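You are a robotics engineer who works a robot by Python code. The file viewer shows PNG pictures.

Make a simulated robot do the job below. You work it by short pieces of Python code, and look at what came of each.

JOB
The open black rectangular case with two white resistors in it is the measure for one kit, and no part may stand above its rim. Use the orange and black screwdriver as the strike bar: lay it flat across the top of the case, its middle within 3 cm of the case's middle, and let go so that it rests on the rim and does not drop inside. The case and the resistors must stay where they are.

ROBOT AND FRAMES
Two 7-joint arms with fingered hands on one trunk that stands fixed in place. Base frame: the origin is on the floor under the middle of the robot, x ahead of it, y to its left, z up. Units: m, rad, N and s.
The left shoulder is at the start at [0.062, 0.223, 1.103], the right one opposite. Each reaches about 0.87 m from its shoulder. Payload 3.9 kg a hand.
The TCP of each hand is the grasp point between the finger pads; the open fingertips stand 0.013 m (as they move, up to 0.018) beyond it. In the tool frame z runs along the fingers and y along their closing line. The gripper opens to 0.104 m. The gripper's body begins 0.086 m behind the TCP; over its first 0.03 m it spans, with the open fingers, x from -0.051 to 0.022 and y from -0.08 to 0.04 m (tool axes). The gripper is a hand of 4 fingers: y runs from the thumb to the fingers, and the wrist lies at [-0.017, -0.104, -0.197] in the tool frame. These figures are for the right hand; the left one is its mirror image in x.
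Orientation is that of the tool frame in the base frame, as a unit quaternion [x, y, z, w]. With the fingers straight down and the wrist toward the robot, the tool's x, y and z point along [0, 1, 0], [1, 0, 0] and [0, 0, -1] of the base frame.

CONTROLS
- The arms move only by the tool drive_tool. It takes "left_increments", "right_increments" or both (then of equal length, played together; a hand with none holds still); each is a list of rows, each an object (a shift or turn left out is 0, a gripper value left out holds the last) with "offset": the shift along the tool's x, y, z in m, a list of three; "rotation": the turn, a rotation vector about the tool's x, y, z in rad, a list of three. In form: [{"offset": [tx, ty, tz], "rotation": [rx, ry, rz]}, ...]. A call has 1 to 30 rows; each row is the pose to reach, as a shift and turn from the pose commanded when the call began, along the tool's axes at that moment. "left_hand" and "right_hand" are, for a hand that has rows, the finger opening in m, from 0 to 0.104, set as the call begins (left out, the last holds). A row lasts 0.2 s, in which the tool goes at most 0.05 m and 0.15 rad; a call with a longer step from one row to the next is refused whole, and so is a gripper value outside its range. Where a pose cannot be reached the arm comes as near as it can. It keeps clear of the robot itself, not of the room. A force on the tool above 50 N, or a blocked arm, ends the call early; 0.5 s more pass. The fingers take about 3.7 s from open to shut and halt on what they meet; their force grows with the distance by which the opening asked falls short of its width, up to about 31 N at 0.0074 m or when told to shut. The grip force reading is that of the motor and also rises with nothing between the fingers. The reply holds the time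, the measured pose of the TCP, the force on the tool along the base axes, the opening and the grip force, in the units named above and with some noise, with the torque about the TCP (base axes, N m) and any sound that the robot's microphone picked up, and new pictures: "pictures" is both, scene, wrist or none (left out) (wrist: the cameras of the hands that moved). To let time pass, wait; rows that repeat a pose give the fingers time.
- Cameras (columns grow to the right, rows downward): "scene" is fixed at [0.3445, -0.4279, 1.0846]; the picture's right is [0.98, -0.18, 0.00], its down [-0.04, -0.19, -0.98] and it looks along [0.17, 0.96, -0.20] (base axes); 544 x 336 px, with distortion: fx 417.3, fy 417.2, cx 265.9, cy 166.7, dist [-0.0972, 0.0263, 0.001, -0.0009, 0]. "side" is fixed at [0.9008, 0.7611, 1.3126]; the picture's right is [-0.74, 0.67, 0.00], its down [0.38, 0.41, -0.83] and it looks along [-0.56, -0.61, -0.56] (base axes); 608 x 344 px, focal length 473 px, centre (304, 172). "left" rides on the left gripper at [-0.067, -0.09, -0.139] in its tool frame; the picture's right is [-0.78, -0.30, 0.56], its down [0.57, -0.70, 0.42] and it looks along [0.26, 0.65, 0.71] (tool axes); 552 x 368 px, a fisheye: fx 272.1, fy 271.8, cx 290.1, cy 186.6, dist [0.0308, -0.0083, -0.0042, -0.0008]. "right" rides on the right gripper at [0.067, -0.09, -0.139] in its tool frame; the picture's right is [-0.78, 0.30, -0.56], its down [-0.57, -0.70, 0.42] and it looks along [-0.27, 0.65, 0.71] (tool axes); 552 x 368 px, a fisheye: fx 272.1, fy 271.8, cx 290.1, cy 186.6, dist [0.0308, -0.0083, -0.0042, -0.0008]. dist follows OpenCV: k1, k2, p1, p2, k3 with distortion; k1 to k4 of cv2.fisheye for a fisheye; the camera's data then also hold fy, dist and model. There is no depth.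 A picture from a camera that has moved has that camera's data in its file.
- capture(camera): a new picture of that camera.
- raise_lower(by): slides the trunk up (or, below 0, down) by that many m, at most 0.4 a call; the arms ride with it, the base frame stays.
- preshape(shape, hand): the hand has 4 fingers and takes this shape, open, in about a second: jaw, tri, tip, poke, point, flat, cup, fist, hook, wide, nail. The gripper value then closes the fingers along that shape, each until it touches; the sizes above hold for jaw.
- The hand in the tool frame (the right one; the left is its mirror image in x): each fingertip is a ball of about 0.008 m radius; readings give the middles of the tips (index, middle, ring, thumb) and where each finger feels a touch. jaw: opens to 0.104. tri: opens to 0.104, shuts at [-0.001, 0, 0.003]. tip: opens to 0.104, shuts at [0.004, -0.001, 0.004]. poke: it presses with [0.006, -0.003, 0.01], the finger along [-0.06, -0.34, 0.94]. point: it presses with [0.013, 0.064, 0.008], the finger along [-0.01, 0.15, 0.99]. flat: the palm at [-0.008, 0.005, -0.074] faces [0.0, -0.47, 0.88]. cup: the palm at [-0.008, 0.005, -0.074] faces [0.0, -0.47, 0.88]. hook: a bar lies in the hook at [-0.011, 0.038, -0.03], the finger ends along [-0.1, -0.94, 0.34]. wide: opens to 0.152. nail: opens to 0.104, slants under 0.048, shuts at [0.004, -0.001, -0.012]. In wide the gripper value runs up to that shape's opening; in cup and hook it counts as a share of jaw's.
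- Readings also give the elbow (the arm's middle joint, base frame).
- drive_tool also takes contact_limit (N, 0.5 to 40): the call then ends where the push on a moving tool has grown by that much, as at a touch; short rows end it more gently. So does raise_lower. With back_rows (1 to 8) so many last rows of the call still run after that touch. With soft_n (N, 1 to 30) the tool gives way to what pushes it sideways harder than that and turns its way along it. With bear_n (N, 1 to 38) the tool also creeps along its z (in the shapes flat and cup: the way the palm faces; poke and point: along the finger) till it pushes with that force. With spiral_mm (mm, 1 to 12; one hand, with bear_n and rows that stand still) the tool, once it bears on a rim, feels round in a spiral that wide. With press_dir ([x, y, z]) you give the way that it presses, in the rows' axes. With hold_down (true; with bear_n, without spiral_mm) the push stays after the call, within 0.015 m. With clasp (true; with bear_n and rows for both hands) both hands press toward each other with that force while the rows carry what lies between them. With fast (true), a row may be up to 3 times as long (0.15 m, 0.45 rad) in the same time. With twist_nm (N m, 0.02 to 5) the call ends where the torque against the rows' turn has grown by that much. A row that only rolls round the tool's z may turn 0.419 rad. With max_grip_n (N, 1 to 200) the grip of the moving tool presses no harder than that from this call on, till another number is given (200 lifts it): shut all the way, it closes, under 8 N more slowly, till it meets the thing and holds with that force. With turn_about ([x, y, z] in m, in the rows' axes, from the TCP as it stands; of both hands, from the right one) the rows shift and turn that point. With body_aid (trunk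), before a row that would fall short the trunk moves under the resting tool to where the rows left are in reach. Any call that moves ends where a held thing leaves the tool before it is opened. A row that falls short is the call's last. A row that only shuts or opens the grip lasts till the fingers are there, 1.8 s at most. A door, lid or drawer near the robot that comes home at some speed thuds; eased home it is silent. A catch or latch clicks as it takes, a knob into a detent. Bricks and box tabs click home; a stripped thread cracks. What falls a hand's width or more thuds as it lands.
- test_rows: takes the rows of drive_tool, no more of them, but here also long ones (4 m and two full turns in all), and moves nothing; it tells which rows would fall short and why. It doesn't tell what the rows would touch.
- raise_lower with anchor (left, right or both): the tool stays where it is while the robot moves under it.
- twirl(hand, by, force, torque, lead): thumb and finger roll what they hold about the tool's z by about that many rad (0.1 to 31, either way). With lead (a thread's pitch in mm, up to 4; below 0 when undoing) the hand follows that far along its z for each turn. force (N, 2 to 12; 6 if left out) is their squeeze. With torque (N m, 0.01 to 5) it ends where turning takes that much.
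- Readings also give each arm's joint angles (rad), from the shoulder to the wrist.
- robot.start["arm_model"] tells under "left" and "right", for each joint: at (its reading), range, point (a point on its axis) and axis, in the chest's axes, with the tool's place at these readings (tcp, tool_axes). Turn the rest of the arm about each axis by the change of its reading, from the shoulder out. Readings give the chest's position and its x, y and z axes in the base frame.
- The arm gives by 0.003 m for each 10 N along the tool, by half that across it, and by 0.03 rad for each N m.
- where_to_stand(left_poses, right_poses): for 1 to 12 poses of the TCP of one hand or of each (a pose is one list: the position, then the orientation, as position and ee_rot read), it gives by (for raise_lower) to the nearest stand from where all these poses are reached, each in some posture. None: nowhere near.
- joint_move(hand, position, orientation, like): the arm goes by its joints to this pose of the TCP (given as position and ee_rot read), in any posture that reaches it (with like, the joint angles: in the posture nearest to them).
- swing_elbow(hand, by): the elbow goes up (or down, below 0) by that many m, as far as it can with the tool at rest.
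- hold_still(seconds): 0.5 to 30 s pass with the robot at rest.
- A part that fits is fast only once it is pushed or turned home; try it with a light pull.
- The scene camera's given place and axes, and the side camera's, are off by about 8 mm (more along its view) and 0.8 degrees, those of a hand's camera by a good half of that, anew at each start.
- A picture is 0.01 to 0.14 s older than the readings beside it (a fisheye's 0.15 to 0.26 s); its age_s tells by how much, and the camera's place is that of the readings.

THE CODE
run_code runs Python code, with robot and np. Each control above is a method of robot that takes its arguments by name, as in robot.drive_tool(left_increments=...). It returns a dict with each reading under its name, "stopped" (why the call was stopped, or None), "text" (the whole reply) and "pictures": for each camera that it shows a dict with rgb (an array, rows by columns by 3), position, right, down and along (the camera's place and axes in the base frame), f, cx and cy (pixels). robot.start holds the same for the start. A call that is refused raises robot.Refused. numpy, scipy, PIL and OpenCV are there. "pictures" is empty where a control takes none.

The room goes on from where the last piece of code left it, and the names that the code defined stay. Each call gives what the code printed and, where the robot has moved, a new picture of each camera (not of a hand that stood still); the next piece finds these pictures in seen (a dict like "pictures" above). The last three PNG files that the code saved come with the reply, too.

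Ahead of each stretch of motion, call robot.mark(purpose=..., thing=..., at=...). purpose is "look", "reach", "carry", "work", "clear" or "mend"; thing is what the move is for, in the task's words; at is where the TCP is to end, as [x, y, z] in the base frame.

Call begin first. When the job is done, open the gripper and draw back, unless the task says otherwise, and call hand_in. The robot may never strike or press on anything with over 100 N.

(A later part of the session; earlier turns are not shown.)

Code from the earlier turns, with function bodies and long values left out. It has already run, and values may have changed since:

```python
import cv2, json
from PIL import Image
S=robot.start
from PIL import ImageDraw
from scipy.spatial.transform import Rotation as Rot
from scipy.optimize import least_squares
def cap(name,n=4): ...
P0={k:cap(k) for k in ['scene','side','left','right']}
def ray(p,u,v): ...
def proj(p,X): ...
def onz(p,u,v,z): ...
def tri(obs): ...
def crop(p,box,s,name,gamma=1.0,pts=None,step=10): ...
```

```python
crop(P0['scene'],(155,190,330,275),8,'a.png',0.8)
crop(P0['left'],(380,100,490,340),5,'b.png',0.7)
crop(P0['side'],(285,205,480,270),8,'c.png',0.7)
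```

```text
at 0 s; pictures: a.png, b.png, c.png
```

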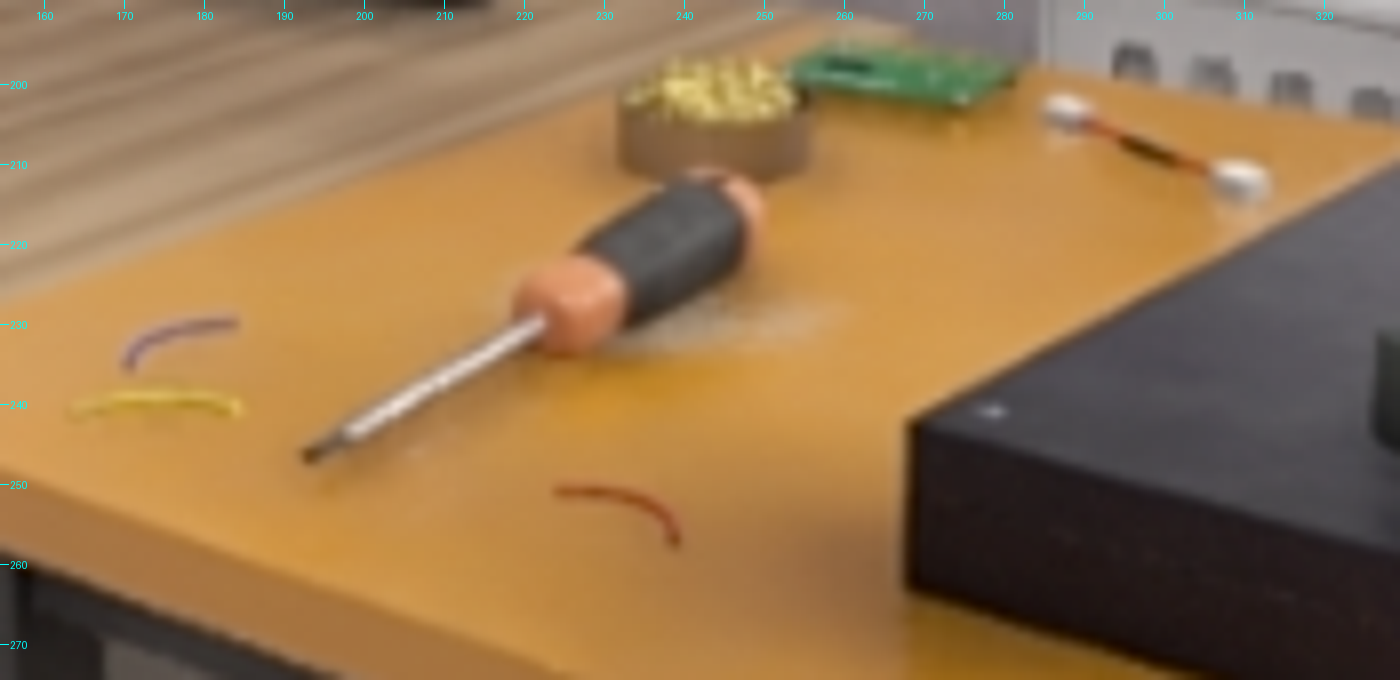

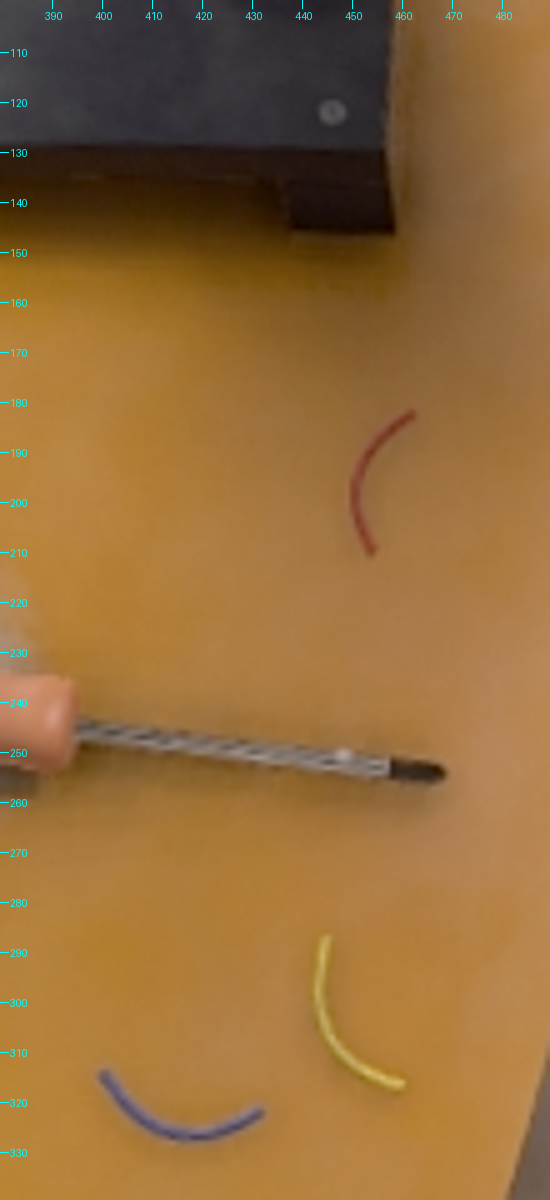

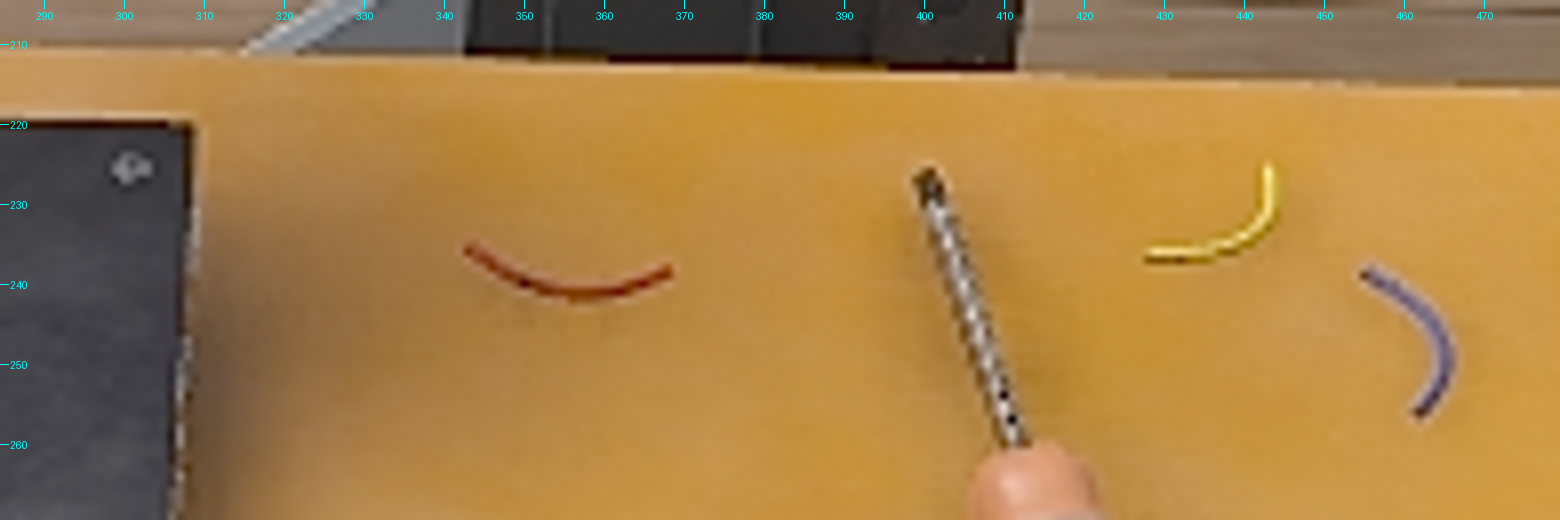

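```python
OBS={
'A':dict(side=(173.5,201.8),scene=(386.5,258.5),left=(456.5,21.2),right=(234.5,175.5)),
'B':dict(side=(246.5,225.5),scene=(326.8,231),left=(424.8,70.5),right=(123.5,139.5)),
'C':dict(side=(220.7,255.5),scene=(354,224.5),left=(389.2,63),right=(143,98.2)),
'D':dict(side=(144.8,226.5),scene=(415,249.3),left=(424.5,16.8),right=(239.5,133.3)),
's1':dict(side=(300.7,225.3),scene=(278.3,240.8),left=(445.8,121.8),right=(57.5,184.5)),
's2':dict(side=(84.3,219.3),scene=(488.7,296)),
'R1':dict(side=(342.7,235.3),scene=(239,257.5),left=(462.3,182.2),right=(13.3,226.7)),
'R2':dict(side=(368.5,238.2),scene=(223.8,250.7),left=(454.2,210.3)),
'Y1':dict(side=(427.7,236.2),scene=(184.5,240.7),left=(444.6,287)),
'Y2':dict(side=(443,225),scene=(163.5,241),left=(460,316.4)),
'B1':dict(side=(454.7,238.2),scene=(170.3,235.5),left=(432,321.8)),
'B2':dict(side=(461.5,256.3),scene=(184,229.7),left=(399.7,314)),
'tip':dict(side=(400,225.7),scene=(192.3,246.8),left=(468.5,254.2)),
'hole':dict(side=(425.7,298.2),left=(334.5,231.8),scene=(243,211.3)),
'pc':dict(side=(308.7,219.7),scene=(267.7,242.2),left=(456.7,129),right=(49,199)),
'con':dict(scene=(309.5,211.7),left=(280,179.7),right=(28.7,43)),
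}
for k,o in OBS.items():
    X,e=tri([(P0[c],*uv) for c,uv in o.items()]); print(k,X.round(4),[list(x) for x in e])
def tips(r,h):
    return np.array(r[h+'_position'])+Rot.from_quat(r[h+'_ee_rot']).apply(r[h+'_fingertips'])
T=np.r_[tips(S,'left'),tips(S,'right')]
crop(P0['side'],(155,50,265,120),9,'a.png',0.7,proj(P0['side'],T))
crop(P0['side'],(425,110,525,185),9,'b.png',0.7,proj(P0['side'],T))
crop(P0['scene'],(160,100,390,195),7,'c.png',0.7,proj(P0['scene'],T))
print(proj(P0['side'],T),proj(P0['scene'],T))
```

```text
A [0.6371 0.136  0.8199] [[np.float64(-2.0), np.float64(0.8)], [np.float64(-1.2), np.float64(-2.7)], [np.float64(-1.0), np.float64(0.7)], [np.float64(0.4), np.float64(4.0)]]
B [0.5821 0.2733 0.8213] [[np.float64(-0.9), np.float64(1.2)], [np.float64(-2.0), np.float64(-2.9)], [np.float64(-2.7), np.float64(0.7)], [np.float64(3.4), np.float64(5.4)]]
C [0.6494 0.3003 0.8205] [[np.float64(-1.0), np.float64(0.6)], [np.float64(-0.6), np.float64(-2.9)], [np.float64(-2.0), np.float64(0.9)], [np.float64(1.3), np.float64(5.4)]]
D [0.703  0.1629 0.8206] [[np.float64(-2.1), np.float64(0.5)], [np.float64(-0.6), np.float64(-3.6)], [np.float64(-1.4), np.float64(0.9)], [np.float64(0.1), np.float64(5.2)]]
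s1 [0.4966 0.3078 0.7944] [[np.float64(-0.6), np.float64(1.2)], [np.float64(-2.5), np.float64(-2.5)], [np.float64(-2.2), np.float64(0.6)], [np.float64(4.4), np.float64(3.3)]]
s2 [0.755  0.0373 0.7885] [[np.float64(0.3), np.float64(0.0)], [np.float64(0.4), np.float64(-0.1)]]
R1 [0.4243 0.3401 0.7509] [[np.float64(0.1), np.float64(0.9)], [np.float64(-2.5), np.float64(-2.0)], [np.float64(-2.2), np.float64(-0.1)], [np.float64(4.1), np.float64(2.3)]]
R2 [0.3975 0.3735 0.75  ] [[np.float64(-1.5), np.float64(0.9)], [np.float64(-2.2), np.float64(-0.4)], [np.float64(-1.0), np.float64(-1.0)]]
Y1 [0.3167 0.4421 0.7508] [[np.float64(-1.0), np.float64(1.1)], [np.float64(-2.5), np.float64(-0.5)], [np.float64(-1.2), np.float64(-2.2)]]
Y2 [0.2721 0.4436 0.7525] [[np.float64(-0.8), np.float64(0.9)], [np.float64(-2.4), np.float64(-0.6)], [np.float64(-1.4), np.float64(-2.2)]]
B1 [0.2854 0.4778 0.7513] [[np.float64(-0.4), np.float64(0.9)], [np.float64(-2.2), np.float64(-0.5)], [np.float64(-1.0), np.float64(-2.5)]]
B2 [0.316  0.5109 0.7512] [[np.float64(-0.4), np.float64(1.0)], [np.float64(-1.9), np.float64(-0.4)], [np.float64(-0.6), np.float64(-2.2)]]
tip [0.3341 0.3933 0.7549] [[np.float64(-1.1), np.float64(0.8)], [np.float64(-2.3), np.float64(-0.4)], [np.float64(-1.3), np.float64(-1.5)]]
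hole [0.4606 0.536  0.7809] [[np.float64(-1.0), np.float64(1.0)], [np.float64(0.2), np.float64(-0.1)], [np.float64(-0.7), np.float64(-0.6)]]
pc [0.476  0.3046 0.7938] [[np.float64(-0.8), np.float64(0.9)], [np.float64(-2.3), np.float64(-2.3)], [np.float64(-2.5), np.float64(0.7)], [np.float64(3.9), np.float64(3.5)]]
con [0.6482 0.6029 0.7509] [[np.float64(-0.4), np.float64(-1.4)], [np.float64(-1.5), np.float64(0.5)], [np.float64(1.4), np.float64(2.8)]]
[[443.59969123 155.21663565]
 [458.95497965 163.29257876]
 [476.27555422 168.18789049]
 [499.20956497 127.34184409]
 [188.00458993 105.82099264]
 [181.14885949 101.68175976]
 [173.62381546  94.65760967]
 [242.65747235  82.01209568]] [[223.43824995 126.9678208 ]
 [223.34074899 126.0338025 ]
 [222.33697952 123.42953245]
 [169.57681463 126.2647738 ]
 [353.70337763 166.12474353]
 [359.76624573 169.96051766]
 [367.04559064 169.83838079]
 [271.61132474 168.66674727]]
at 0 s; pictures: a.png, b.png, c.png
```

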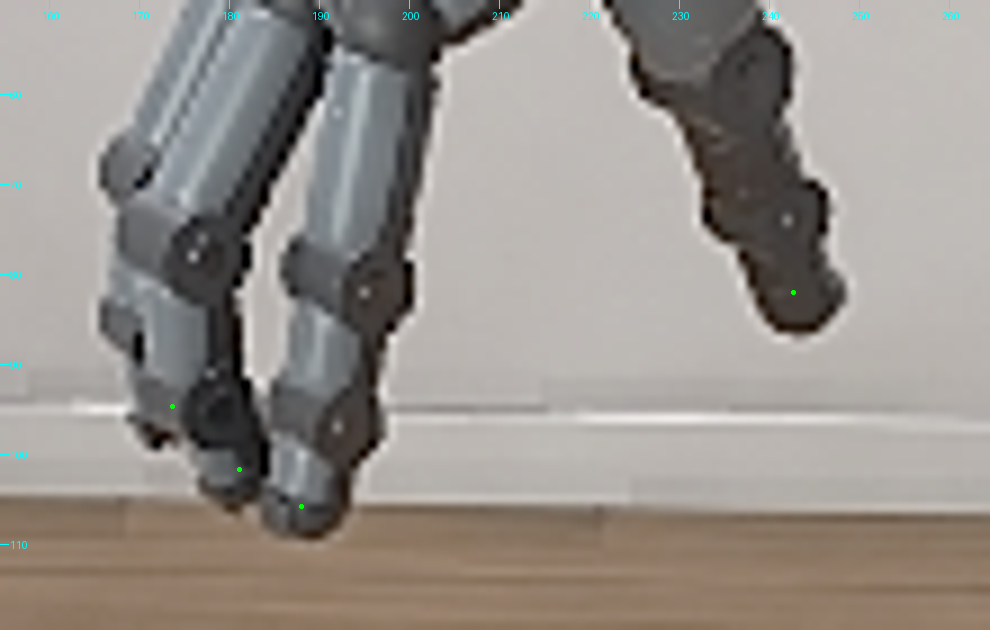

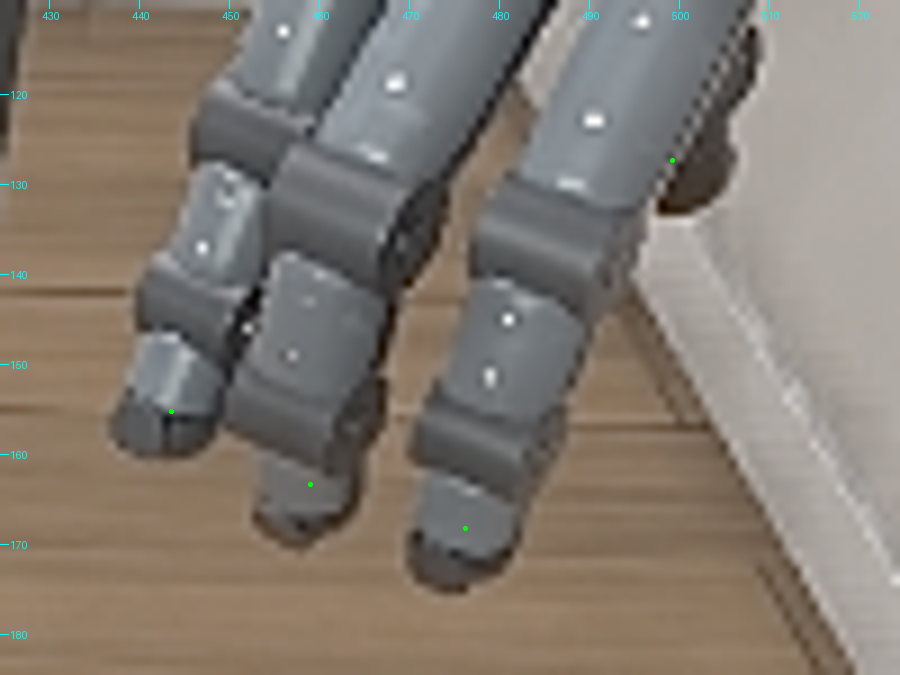

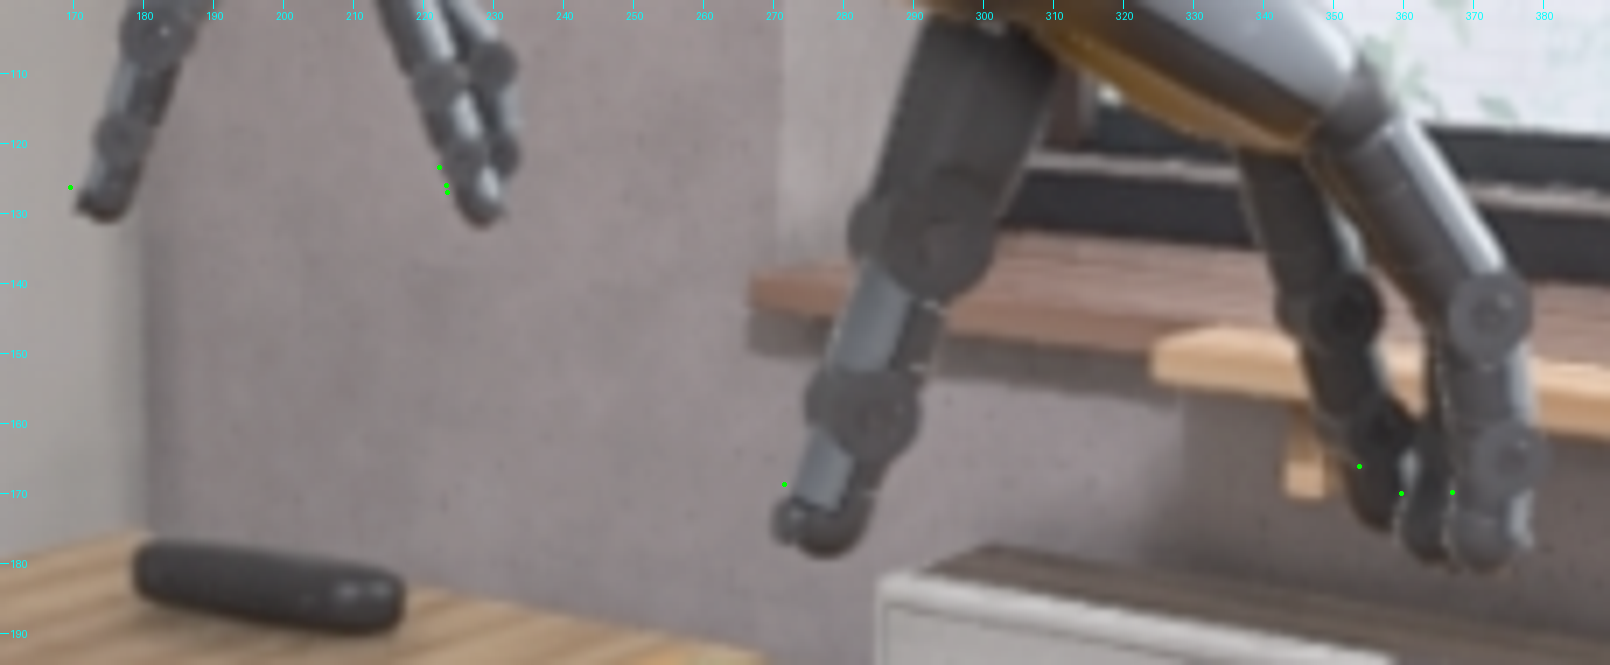

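```python
np.set_printoptions(precision=4,suppress=True,linewidth=150)
KN=[('scene',T[7],(277.5,172.8)),('scene',T[6],(371,174.8)),('scene',T[3],(174.3,127.6)),('scene',T[0],(228.2,128.4)),
('side',T[7],(243.3,82)),('side',T[4],(188.6,105)),('side',T[0],(443,155)),('side',T[1],(458.5,164)),('side',T[2],(475.5,169)),('side',T[3],(500.5,127.5))]
cams=['scene','side','left','right']
def adj(p,d):
    q=dict(p); R=np.array([p['right'],p['down'],p['along']]).T
    q['position']=p['position']+R@d[:3]; R2=R@Rot.from_rotvec(d[3:]).as_matrix()
    q['right'],q['down'],q['along']=R2.T; return q
names=list(OBS)
X0=np.array([tri([(P0[c],*uv) for c,uv in OBS[k].items()])[0] for k in names])
def res(x):
    D=x[:24].reshape(4,6);X=x[24:].reshape(-1,3);r=[]
    C={c:adj(P0[c],D[i]) for i,c in enumerate(cams)}
    for i,c in enumerate(cams):
        s=1 if i<2 else .55
        r+=list(D[i]/(s*np.array([.005,.005,.008,.009,.009,.009])))
    for k,Xk in zip(names,X):
        for c,uv in OBS[k].items(): r+=list((proj(C[c],Xk)[0]-uv)/.5)
    for c,Xk,uv in KN: r+=list((proj(C[c],Xk)[0]-uv)/.8)
    z=X[:4,2]; r+=list((z-z.mean())/.0005)
    z=X[6:12,2]; r+=list((z-z.mean())/.0005)
    return np.array(r)
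sol=least_squares(res,np.r_[np.zeros(24),X0.ravel()])
DD=dict(zip(cams,sol.x[:24].reshape(4,6)));XX=dict(zip(names,sol.x[24:].reshape(-1,3)))
print(sol.cost,DD)
for k in XX: print(k,XX[k])
C0={c:adj(P0[c],DD[c]) for c in cams}
A,B,C,D=[XX[k] for k in 'ABCD']
print(np.linalg.norm(A-B),np.linalg.norm(C-D),np.linalg.norm(A-D),np.linalg.norm(B-C),(A+B+C+D)/4)
crop(C0['left'],(220,120,360,360),5,'a.png',0.7,proj(C0['left'],T[:4]))
crop(C0['right'],(220,120,360,360),5,'b.png',0.7,proj(C0['right'],T[4:]))
```

```text
29.072426580588747 {'scene': array([-0.0082, -0.0073, -0.0082, -0.0033,  0.001 , -0.0119]), 'side': array([ 0.0024, -0.0037, -0.0013, -0.0056, -0.0036, -0.0011]), 'left': array([ 0.0011,  0.0012,  0.0034, -0.002 , -0.0011, -0.006 ]), 'right': array([-0.0009,  0.0047,  0.0096, -0.0009, -0.0049, -0.0034])}
A [0.6358 0.1374 0.8204]
B [0.5804 0.2733 0.8209]
C [0.6478 0.3002 0.8204]
D [0.702  0.1644 0.8206]
s1 [0.495  0.3068 0.7939]
s2 [0.7585 0.043  0.7918]
R1 [0.4231 0.3387 0.7502]
R2 [0.3957 0.3747 0.7505]
Y1 [0.3144 0.4422 0.7506]
Y2 [0.2697 0.4433 0.7509]
B1 [0.2829 0.4776 0.7506]
B2 [0.3134 0.5107 0.7506]
tip [0.3322 0.3938 0.7549]
hole [0.4582 0.5365 0.7816]
pc [0.4748 0.3035 0.7932]
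con [0.6436 0.5995 0.751 ]
0.14674007030204825 0.1462130208578323 0.07144168855289902 0.07255473380367 [0.6415 0.2188 0.8206]
at 0 s; pictures: a.png, b.png
```

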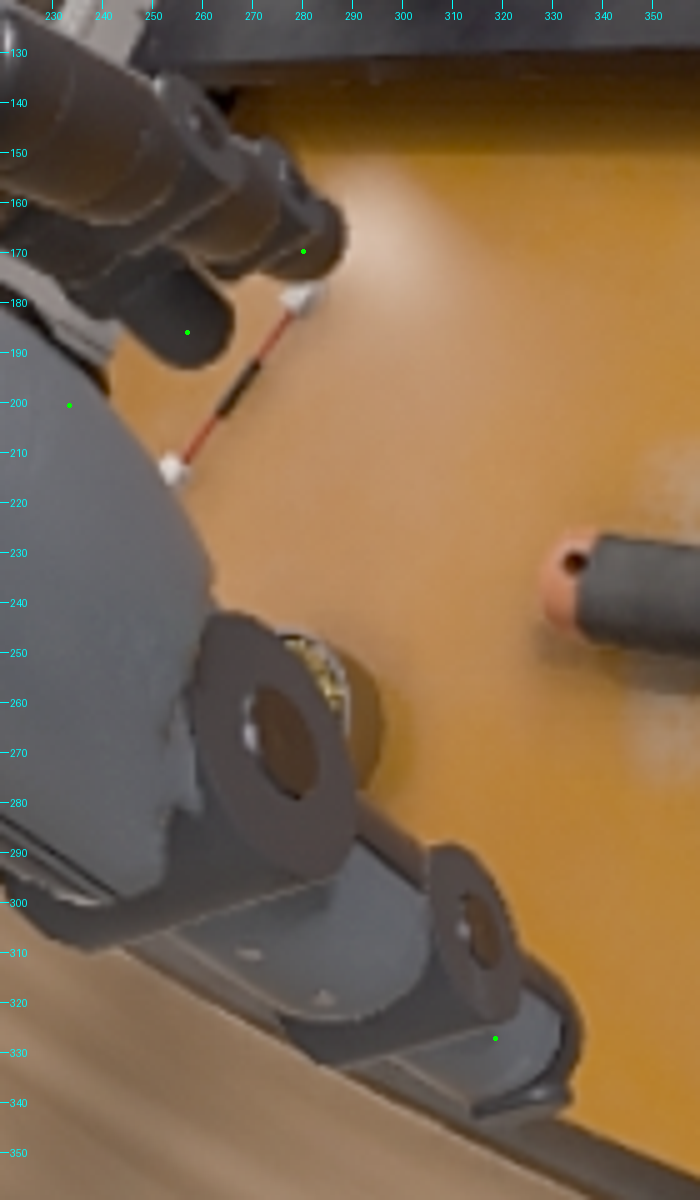

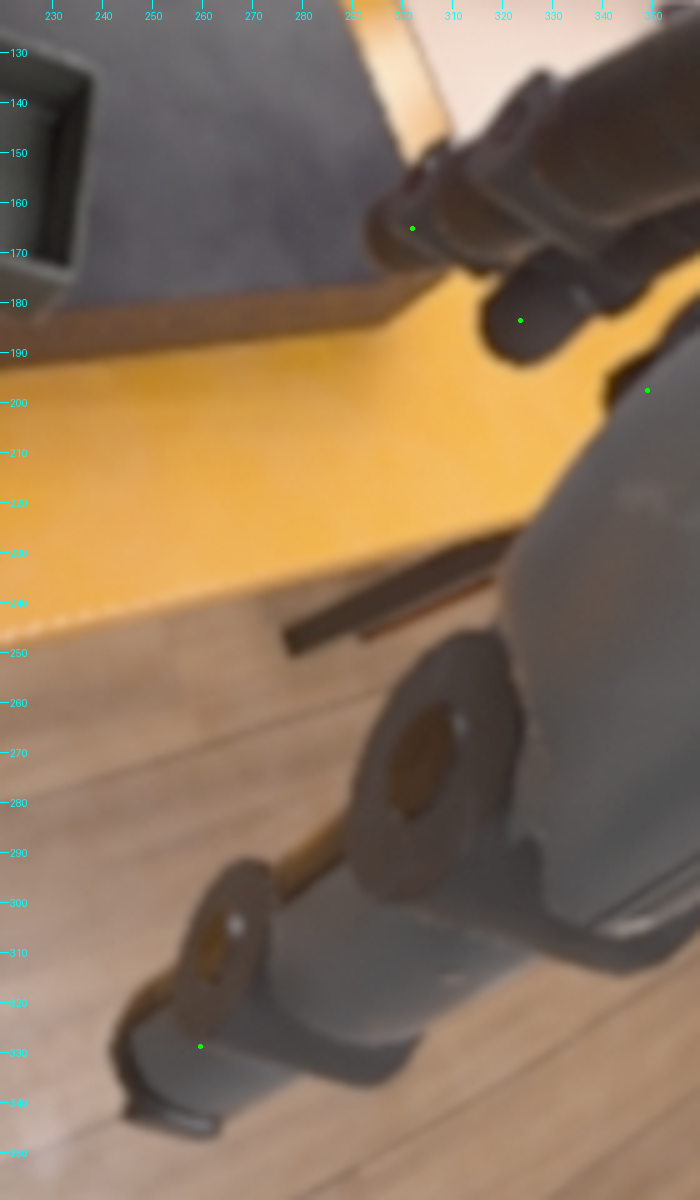

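```python
SIL={'left':[(339.5,226.3),(349.5,227.3),(359.5,228.5),(369.5,230.6),(377.8,233.3),(383.9,234.2),(390.6,234.4),(338.4,247.8),(349.5,249.5),(359.5,250.8),(369.5,251.5),(375,251.6),(381.7,252.8),(389.5,254.3)],
'side':[(405.7,266.7),(408.4,275.6),(408.8,284.5),(410.9,294.5),(413.7,303.4),(421.2,264.5),(423.1,270.1),(428.4,278.9),(432.3,288.9),(435.6,297.8),(438,306.7)],
'scene':[(227,220.8),(233.3,215.5),(239.5,211.8),(233.3,230.5),(240.8,226.8),(247,222.6)]}
def sr(p,uv,t,a):
    d=ray(p,*uv); n=np.cross(d,a); n/=np.linalg.norm(n)
    r=(p['position']-t)@n
    s=np.linalg.lstsq(np.c_[a,-d],p['position']-t,rcond=None)[0][0]
    return s,r
def ax(yaw,pit): return np.array([np.cos(yaw)*np.cos(pit),np.sin(yaw)*np.cos(pit),np.sin(pit)])
ks=np.array([.1,.115,.125,.145,.165,.185,.2])
def f(x):
    a=ax(*x[:2]); r=[]
    for c in SIL:
        for uv in SIL[c]:
            s,rr=sr(C0[c],uv,XX['tip'],a); r.append(abs(rr)-np.interp(s,ks,x[2:]))
    return np.r_[r,0.05*np.diff(x[2:])]*1000
so=least_squares(f,np.r_[.85,.06,np.ones(7)*.013]); print(np.degrees(so.x[:2]),so.x[2:])
a0=ax(*so.x[:2])
for c in SIL:
    print(c,[tuple((np.array(sr(C0[c],uv,XX['tip'],a0))*1000).round(1).tolist()) for uv in SIL[c]])
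print('butt',sr(C0['left'],(327.5,236.2),XX['tip'],a0),'base',sr(C0['scene'],(222.3,229.6),XX['tip'],a0),sr(C0['left'],(394,245.3),XX['tip'],a0),(XX['hole']-XX['tip'])@a0)
for s in [.1,.12,.14,.15,.16,.19,.2]: print(s,XX['tip']+s*a0)
print('brass',tri([(C0['scene'],243.5,201),(C0['left'],274,260)]))
```

```text
[49.2874  3.2162] [0.0105 0.0154 0.0116 0.016  0.0164 0.0165 0.0158]
left [(191.6, 16.1), (175.0, 16.7), (158.9, 16.9), (143.0, 15.7), (130.0, 13.4), (120.8, 13.3), (111.0, 14.2), (187.5, -16.5), (169.2, -16.1), (153.3, -15.5), (138.1, -14.1), (129.9, -13.0), (119.8, -13.2), (108.1, -13.6)]
side [(103.9, 11.5), (124.5, 11.5), (143.0, 14.9), (163.8, 16.2), (181.8, 15.9), (108.6, -13.1), (121.6, -13.1), (142.7, -16.3), (164.2, -16.8), (182.3, -17.0), (199.2, -16.0)]
scene [(133.3, -12.1), (162.1, -15.8), (189.1, -16.4), (135.5, 14.9), (165.3, 16.6), (193.5, 15.7)]
butt (np.float64(0.2094768826631649), np.float64(-0.0017780653841216567)) base (np.float64(0.1046926385116234), np.float64(0.00014452956889891226)) (np.float64(0.10385216537343613), np.float64(-0.00027457427748505124)) 0.19153125366705628
0.1 [0.3973 0.4695 0.7605]
0.12 [0.4103 0.4846 0.7616]
0.14 [0.4234 0.4997 0.7628]
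0.15 [0.4299 0.5073 0.7633]
0.16 [0.4364 0.5149 0.7639]
0.19 [0.4559 0.5376 0.7656]
0.2 [0.4624 0.5451 0.7661]
brass (array([0.4739, 0.6511, 0.7758]), [array([ 0.8, -0.6]), array([0.9, 1.3])])
at 0 s; pictures: none, as the robot has not moved
```

```python
from scipy.interpolate import CubicSpline
Rd=Rot.from_matrix(np.array([[0,1,0],[1,0,0],[0,0,-1.]]).T)
def Ryaw(deg): return Rot.from_euler('z',deg,degrees=True)*Rd
def pose(r,h): return np.array(r[h+'_position']),Rot.from_quat(r[h+'_ee_rot'])
def torows(p0,R0,poses):
    return [{'offset':R0.inv().apply(p-p0).tolist(),'rotation':(R0.inv()*R).as_rotvec().tolist()} for p,R in poses]
def bez(ctrl,t):
    c=[np.array(x,float) for x in ctrl]
    while len(c)>1: c=[(1-t)*a+t*b for a,b in zip(c,c[1:])]
    return c[0]
def path(p0,R0,ctrl,R1,n):
    rv=(R0.inv()*R1).as_rotvec(); out=[]
    for i in range(1,n+1):
        t=i/n; t=t*t*(3-2*t)
        out.append((bez([p0]+list(ctrl),t),R0*Rot.from_rotvec(rv*t)))
    return out
G=XX['tip']+0.158*a0; Rg=Ryaw(np.degrees(so.x[0])-90)
Cc=(A+B+C+D)/4; u=(B+C-A-D); u[2]=0; u/=np.linalg.norm(u); yawc=np.degrees(np.arctan2(u[1],u[0])); print(G,Cc,yawc)
Rp=Ryaw(yawc-90); Pp=Cc+0.048*u+[0,0,0.02]
p0,R0=pose(S,'left')
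ps=[(np.r_[G[:2],.82],Rg),(np.r_[G[:2],.771],Rg),(np.r_[G[:2],.88],Rg),(Pp+[0,0,.05],Rp),(Pp,Rp),(Pp+[0,0,.12],Rp)]
print(robot.test_rows(left_increments=torows(p0,R0,ps))['text'])
```

```text
[0.4351 0.5133 0.7638] [0.6415 0.2188 0.8206] 111.97846081117488
every row is in reach
left fingertips at the last pose, as now bent (base frame): [[0.683, 0.274, 0.957], [0.676, 0.296, 0.957], [0.667, 0.318, 0.961], [0.568, 0.241, 0.959]]
at 0 s; pictures: scene, side
```

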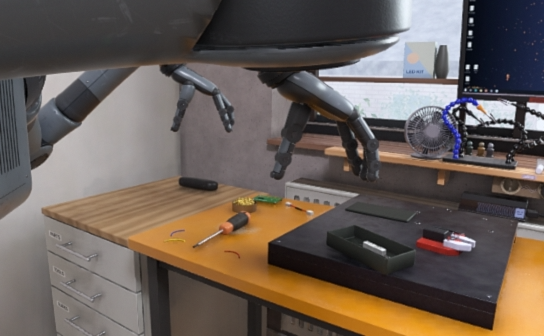

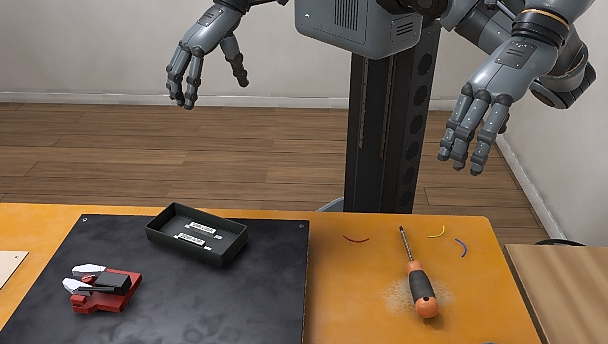

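```python
pre=np.r_[G[:2],.812]
robot.mark(purpose='reach',thing='orange and black screwdriver',at=[float(G[0]),float(G[1]),0.771])
ps=path(p0,R0,[np.r_[G[:2],.92],pre],Rg,10)
r=robot.drive_tool(left_increments=torows(p0,R0,ps),left_hand=0.06)
print(r['text']); cmd=(pre,Rg)
def ccap(c,n=3): return adj(cap(c,n),DD[c])
C1={c:ccap(c) for c in ['left','side','scene']}
axp=[XX['tip']+s*a0 for s in [0,.05,.104,.158,.208]]+[XX['hole']]
Tl=tips(r,'left'); print(Tl)
crop(C1['left'],(200,100,552,368),4,'a.png',0.8,proj(C1['left'],np.r_[axp,Tl]),20)
crop(C1['side'],(360,200,500,340),7,'b.png',0.8,proj(C1['side'],np.r_[axp,Tl]))
crop(C1['scene'],(170,150,300,260),8,'c.png',0.8,proj(C1['scene'],np.r_[axp,Tl]))
```

```text
clock: 2.5
left_position: [0.4358, 0.5137, 0.8118]
left_ee_rot: [0.91, 0.415, 0.001, 0.0]
left_contact_force: [0.4, -0.2, -0.9]
left_wrist_torque: [0.03, 0.01, 0.01]
left_gripper_width: 0.0614
left_grasp_force: 0.0
left_shape: jaw
left_fingertips: [[-0.0103, 0.0375, 0.004], [0.0113, 0.0374, 0.0041], [0.0337, 0.0386, 0.0002], [-0.0003, -0.039, 0.0024]]
left_joint angles: [-0.213, 0.949, 0.48, 1.796, 1.484, -1.443, -0.813]
left_elbow: [0.0436, 0.4646, 0.9454]
right_position: [0.5076, 0.1006, 0.9738]
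right_ee_rot: [0.707, 0.708, -0.001, 0.0]
right_contact_force: [0.4, -0.1, -0.4]
right_wrist_torque: [0.0, 0.0, 0.0]
right_gripper_width: 0.1036
right_grasp_force: 0.0
right_shape: jaw
right_fingertips: [[0.012, 0.06, 0.0033], [-0.0109, 0.0595, 0.0041], [-0.0341, 0.0596, -0.0008], [-0.0004, -0.0599, 0.0002]]
right_joint angles: [1.573, 0.553, -1.103, 1.663, -2.117, 1.625, -1.78]
right_elbow: [0.3764, -0.2552, 1.1473]
left joints allow a turn about the tool's z of: [2.618, -2.269]
trunk travel left (down, up): [-0.554, 0.386]
chest position: [0.0012, -0.0007, 1.1012]
chest axes: [[1.0, 0.0, -0.0001], [0.0, 1.0, -0.0001], [0.0001, 0.0001, 1.0]]
[[0.4574 0.4813 0.8078]
 [0.4715 0.4977 0.8078]
 [0.487  0.5138 0.8117]
 [0.4062 0.539  0.8094]]
at 2 s; pictures: scene, left, side, a.png, b.png, c.png
```

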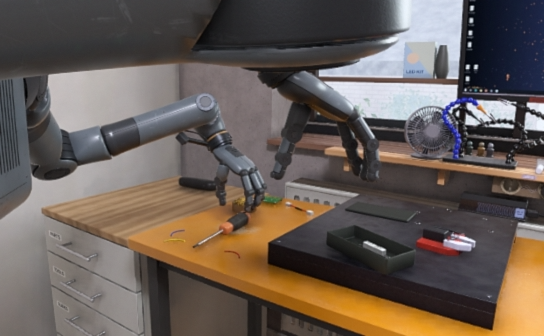

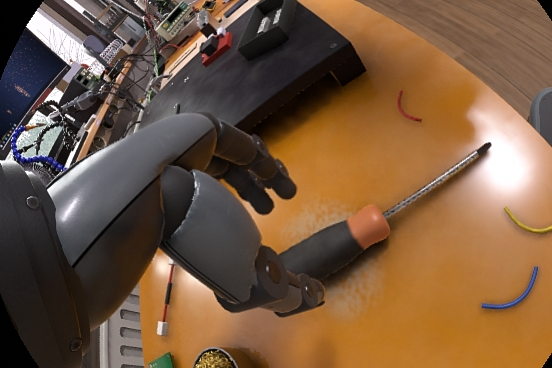

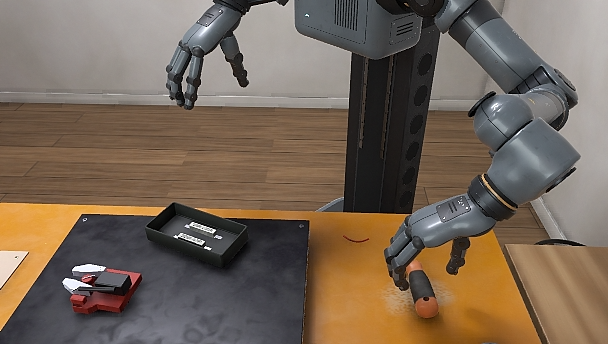

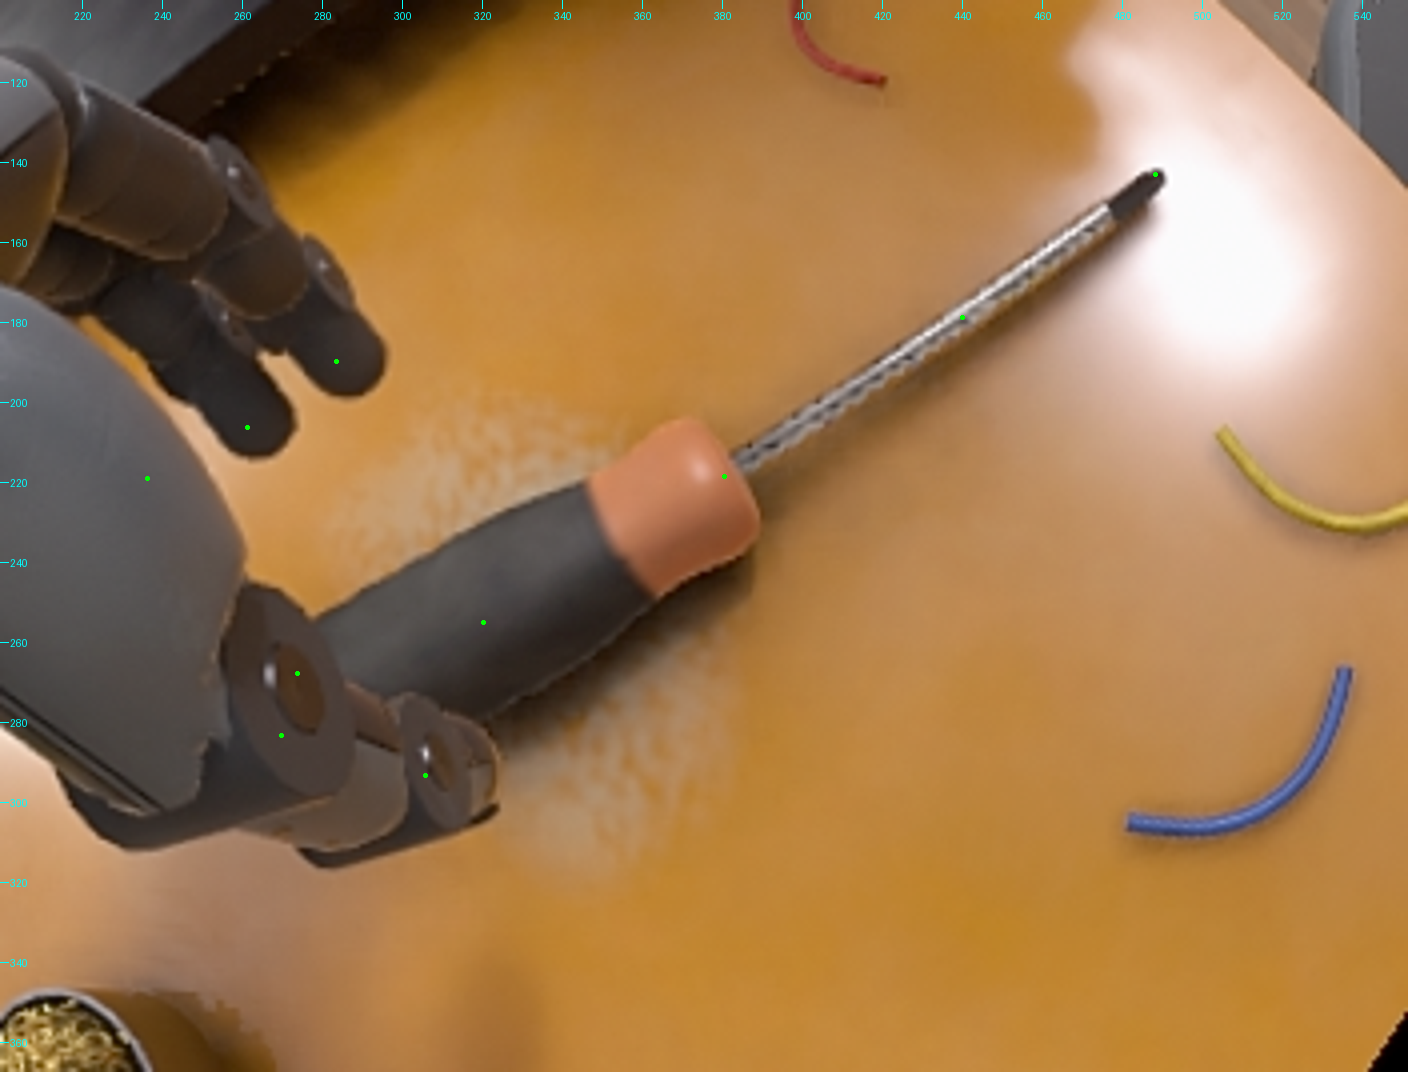

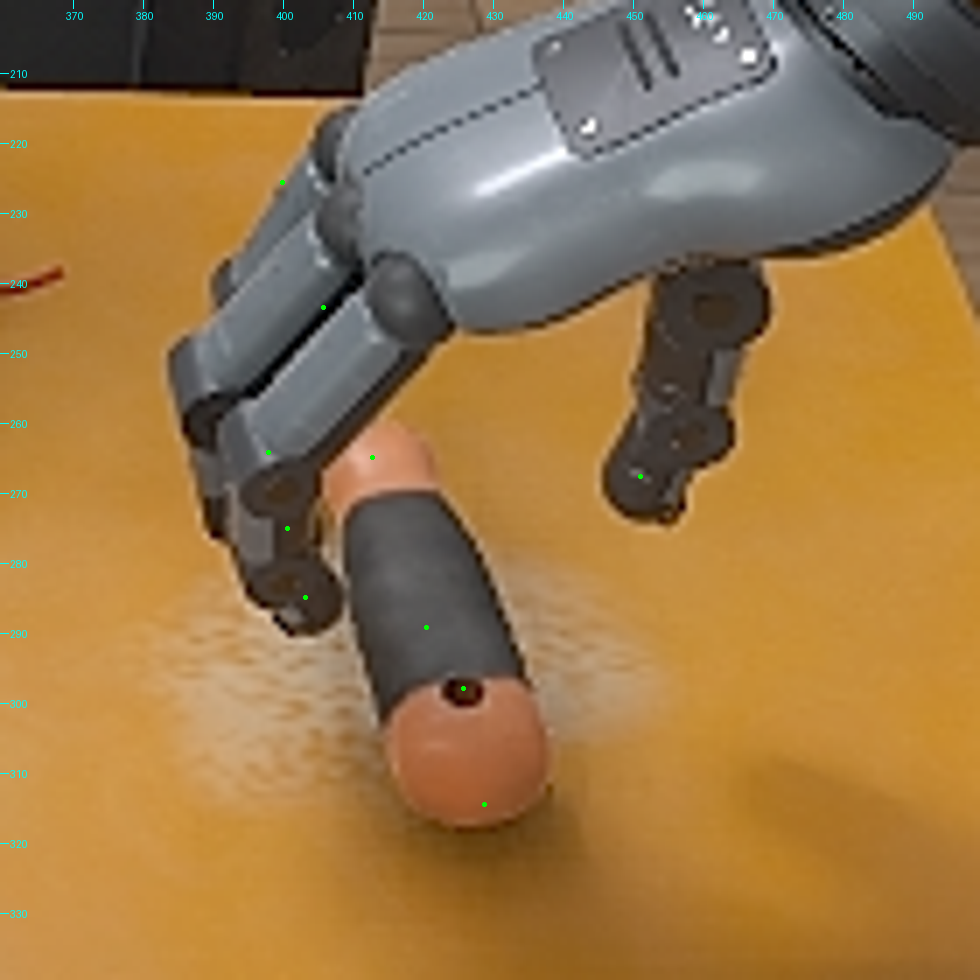

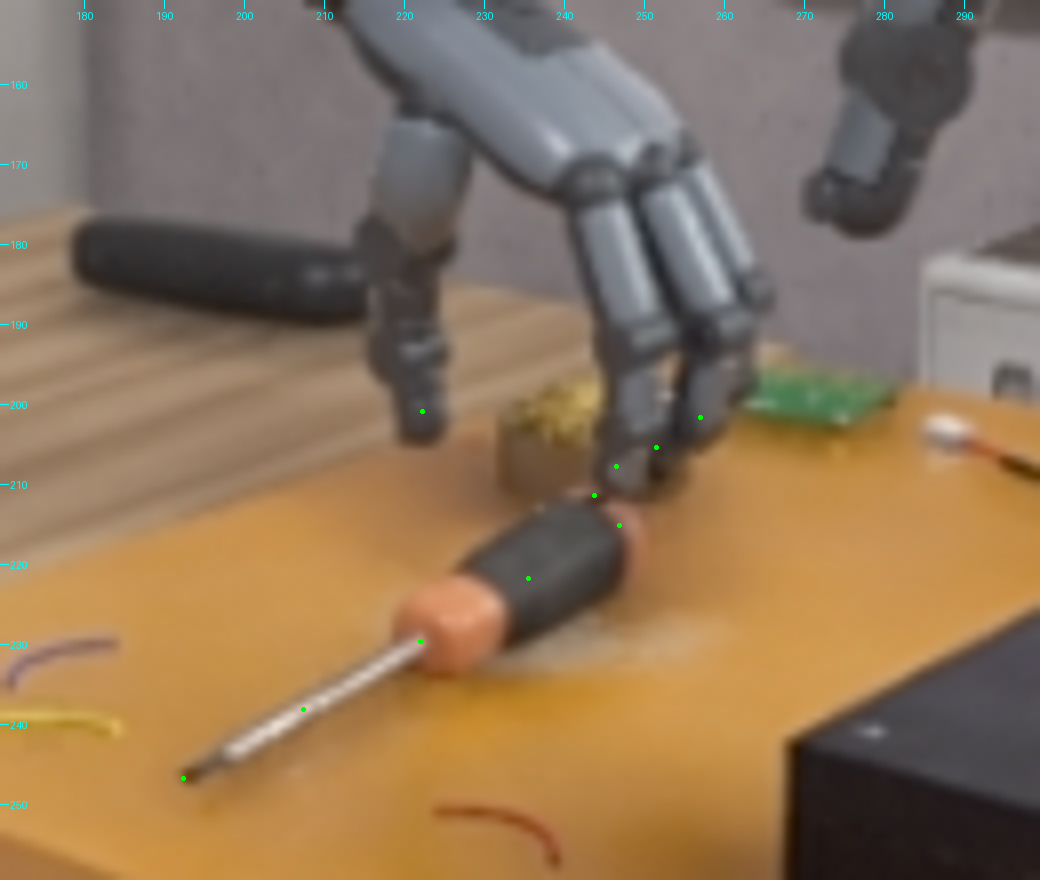

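```python
def brief(r,h='left'):
    print('stopped:',r['stopped'])
    for l in r['text'].split('\n'):
        if not l.startswith(('right_' if h=='left' else 'left_','chest','trunk')): print(l)
g=np.r_[G[:2],.7658]
robot.mark(purpose='reach',thing='orange and black screwdriver',at=g.tolist())
r=robot.drive_tool(left_increments=torows(*cmd,path(*cmd,[g],Rg,5)))
brief(r); cmd=(g,Rg)
if r['stopped'] is None and np.linalg.norm(r['left_contact_force'])<3:
    r=robot.drive_tool(left_increments=[{'offset':[0,0,0]}],left_hand=0.0,max_grip_n=12)
    brief(r)
```

```text
stopped: None
clock: 3.9
left_position: [0.4356, 0.5131, 0.7643]
left_ee_rot: [0.91, 0.415, 0.0, -0.001]
left_contact_force: [0.1, 0.6, -0.3]
left_wrist_torque: [0.02, 0.01, -0.01]
left_gripper_width: 0.0614
left_grasp_force: 0.0
left_shape: jaw
left_fingertips: [[-0.0103, 0.0375, 0.004], [0.0113, 0.0374, 0.0041], [0.0337, 0.0386, 0.0002], [-0.0003, -0.039, 0.0024]]
left_joint angles: [-0.211, 0.902, 0.41, 1.738, 1.438, -1.377, -0.883]
left_elbow: [0.0414, 0.4579, 0.9309]
left joints allow a turn about the tool's z of: [2.443, -4.712]
stopped: None
clock: 6.0
left_position: [0.4354, 0.513, 0.7647]
left_ee_rot: [0.91, 0.415, 0.0, -0.001]
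left_contact_force: [-1.3, 0.0, 0.0]
left_mean force: [0.0, -0.1, -0.01]
left_wrist_torque: [-0.01, 0.0, 0.0]
left_gripper_width: 0.023
left_grasp_force: 12.2
left_shape: jaw
left_fingertips: [[-0.0081, 0.0174, 0.0046], [0.011, 0.0194, 0.0041], [0.0313, 0.0142, -0.0004], [0.0001, -0.0256, 0.003]]
left_touch: [[-0.0078, 0.0126, 0.0047], [0.0113, 0.0124, 0.003], [0.0301, 0.0075, 0.0003], [-0.0002, -0.0187, 0.004]]
left_joint angles: [-0.211, 0.902, 0.412, 1.74, 1.438, -1.379, -0.881]
left_elbow: [0.0414, 0.4579, 0.9309]
left joints allow a turn about the tool's z of: [2.443, -4.712]
at 6 s; pictures: scene, left, side
```

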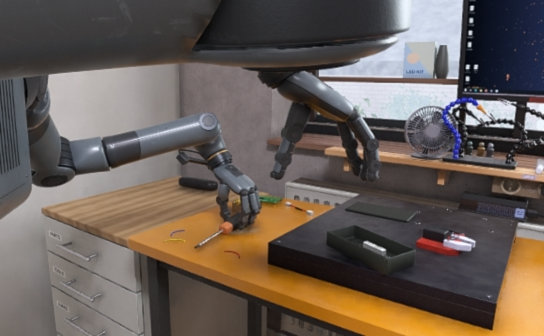

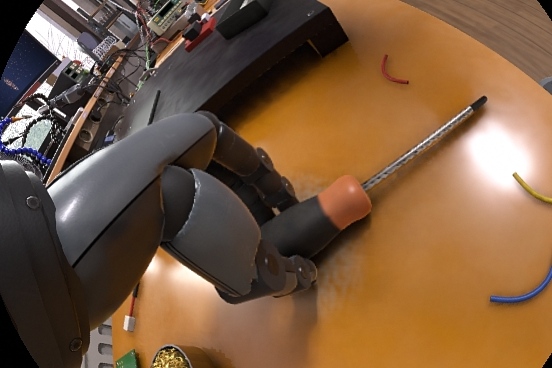

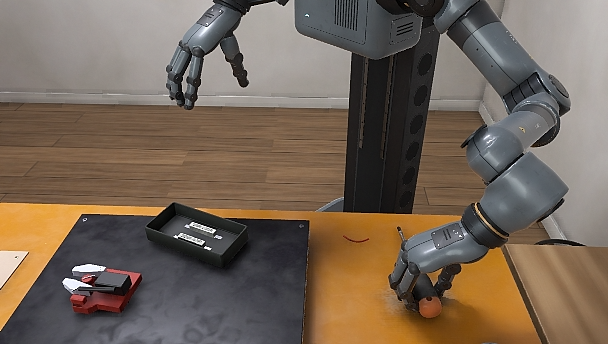

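```python
rg=r
C2={c:ccap(c) for c in ['left','side','scene']}
Tl=tips(r,'left'); print(Tl)
crop(C2['left'],(220,70,520,320),4,'a.png',0.7,proj(C2['left'],np.r_[axp,Tl]),20)
crop(C2['side'],(370,210,480,330),8,'b.png',0.7,proj(C2['side'],np.r_[axp,Tl]))
crop(C2['scene'],(180,180,280,260),10,'c.png',0.7,proj(C2['scene'],np.r_[axp,Tl]))
```

```text
[[0.4432 0.4955 0.7601]
 [0.4573 0.5086 0.7606]
 [0.4666 0.5273 0.7651]
 [0.4161 0.5299 0.7617]]
at 6 s; pictures: a.png, b.png, c.png
```

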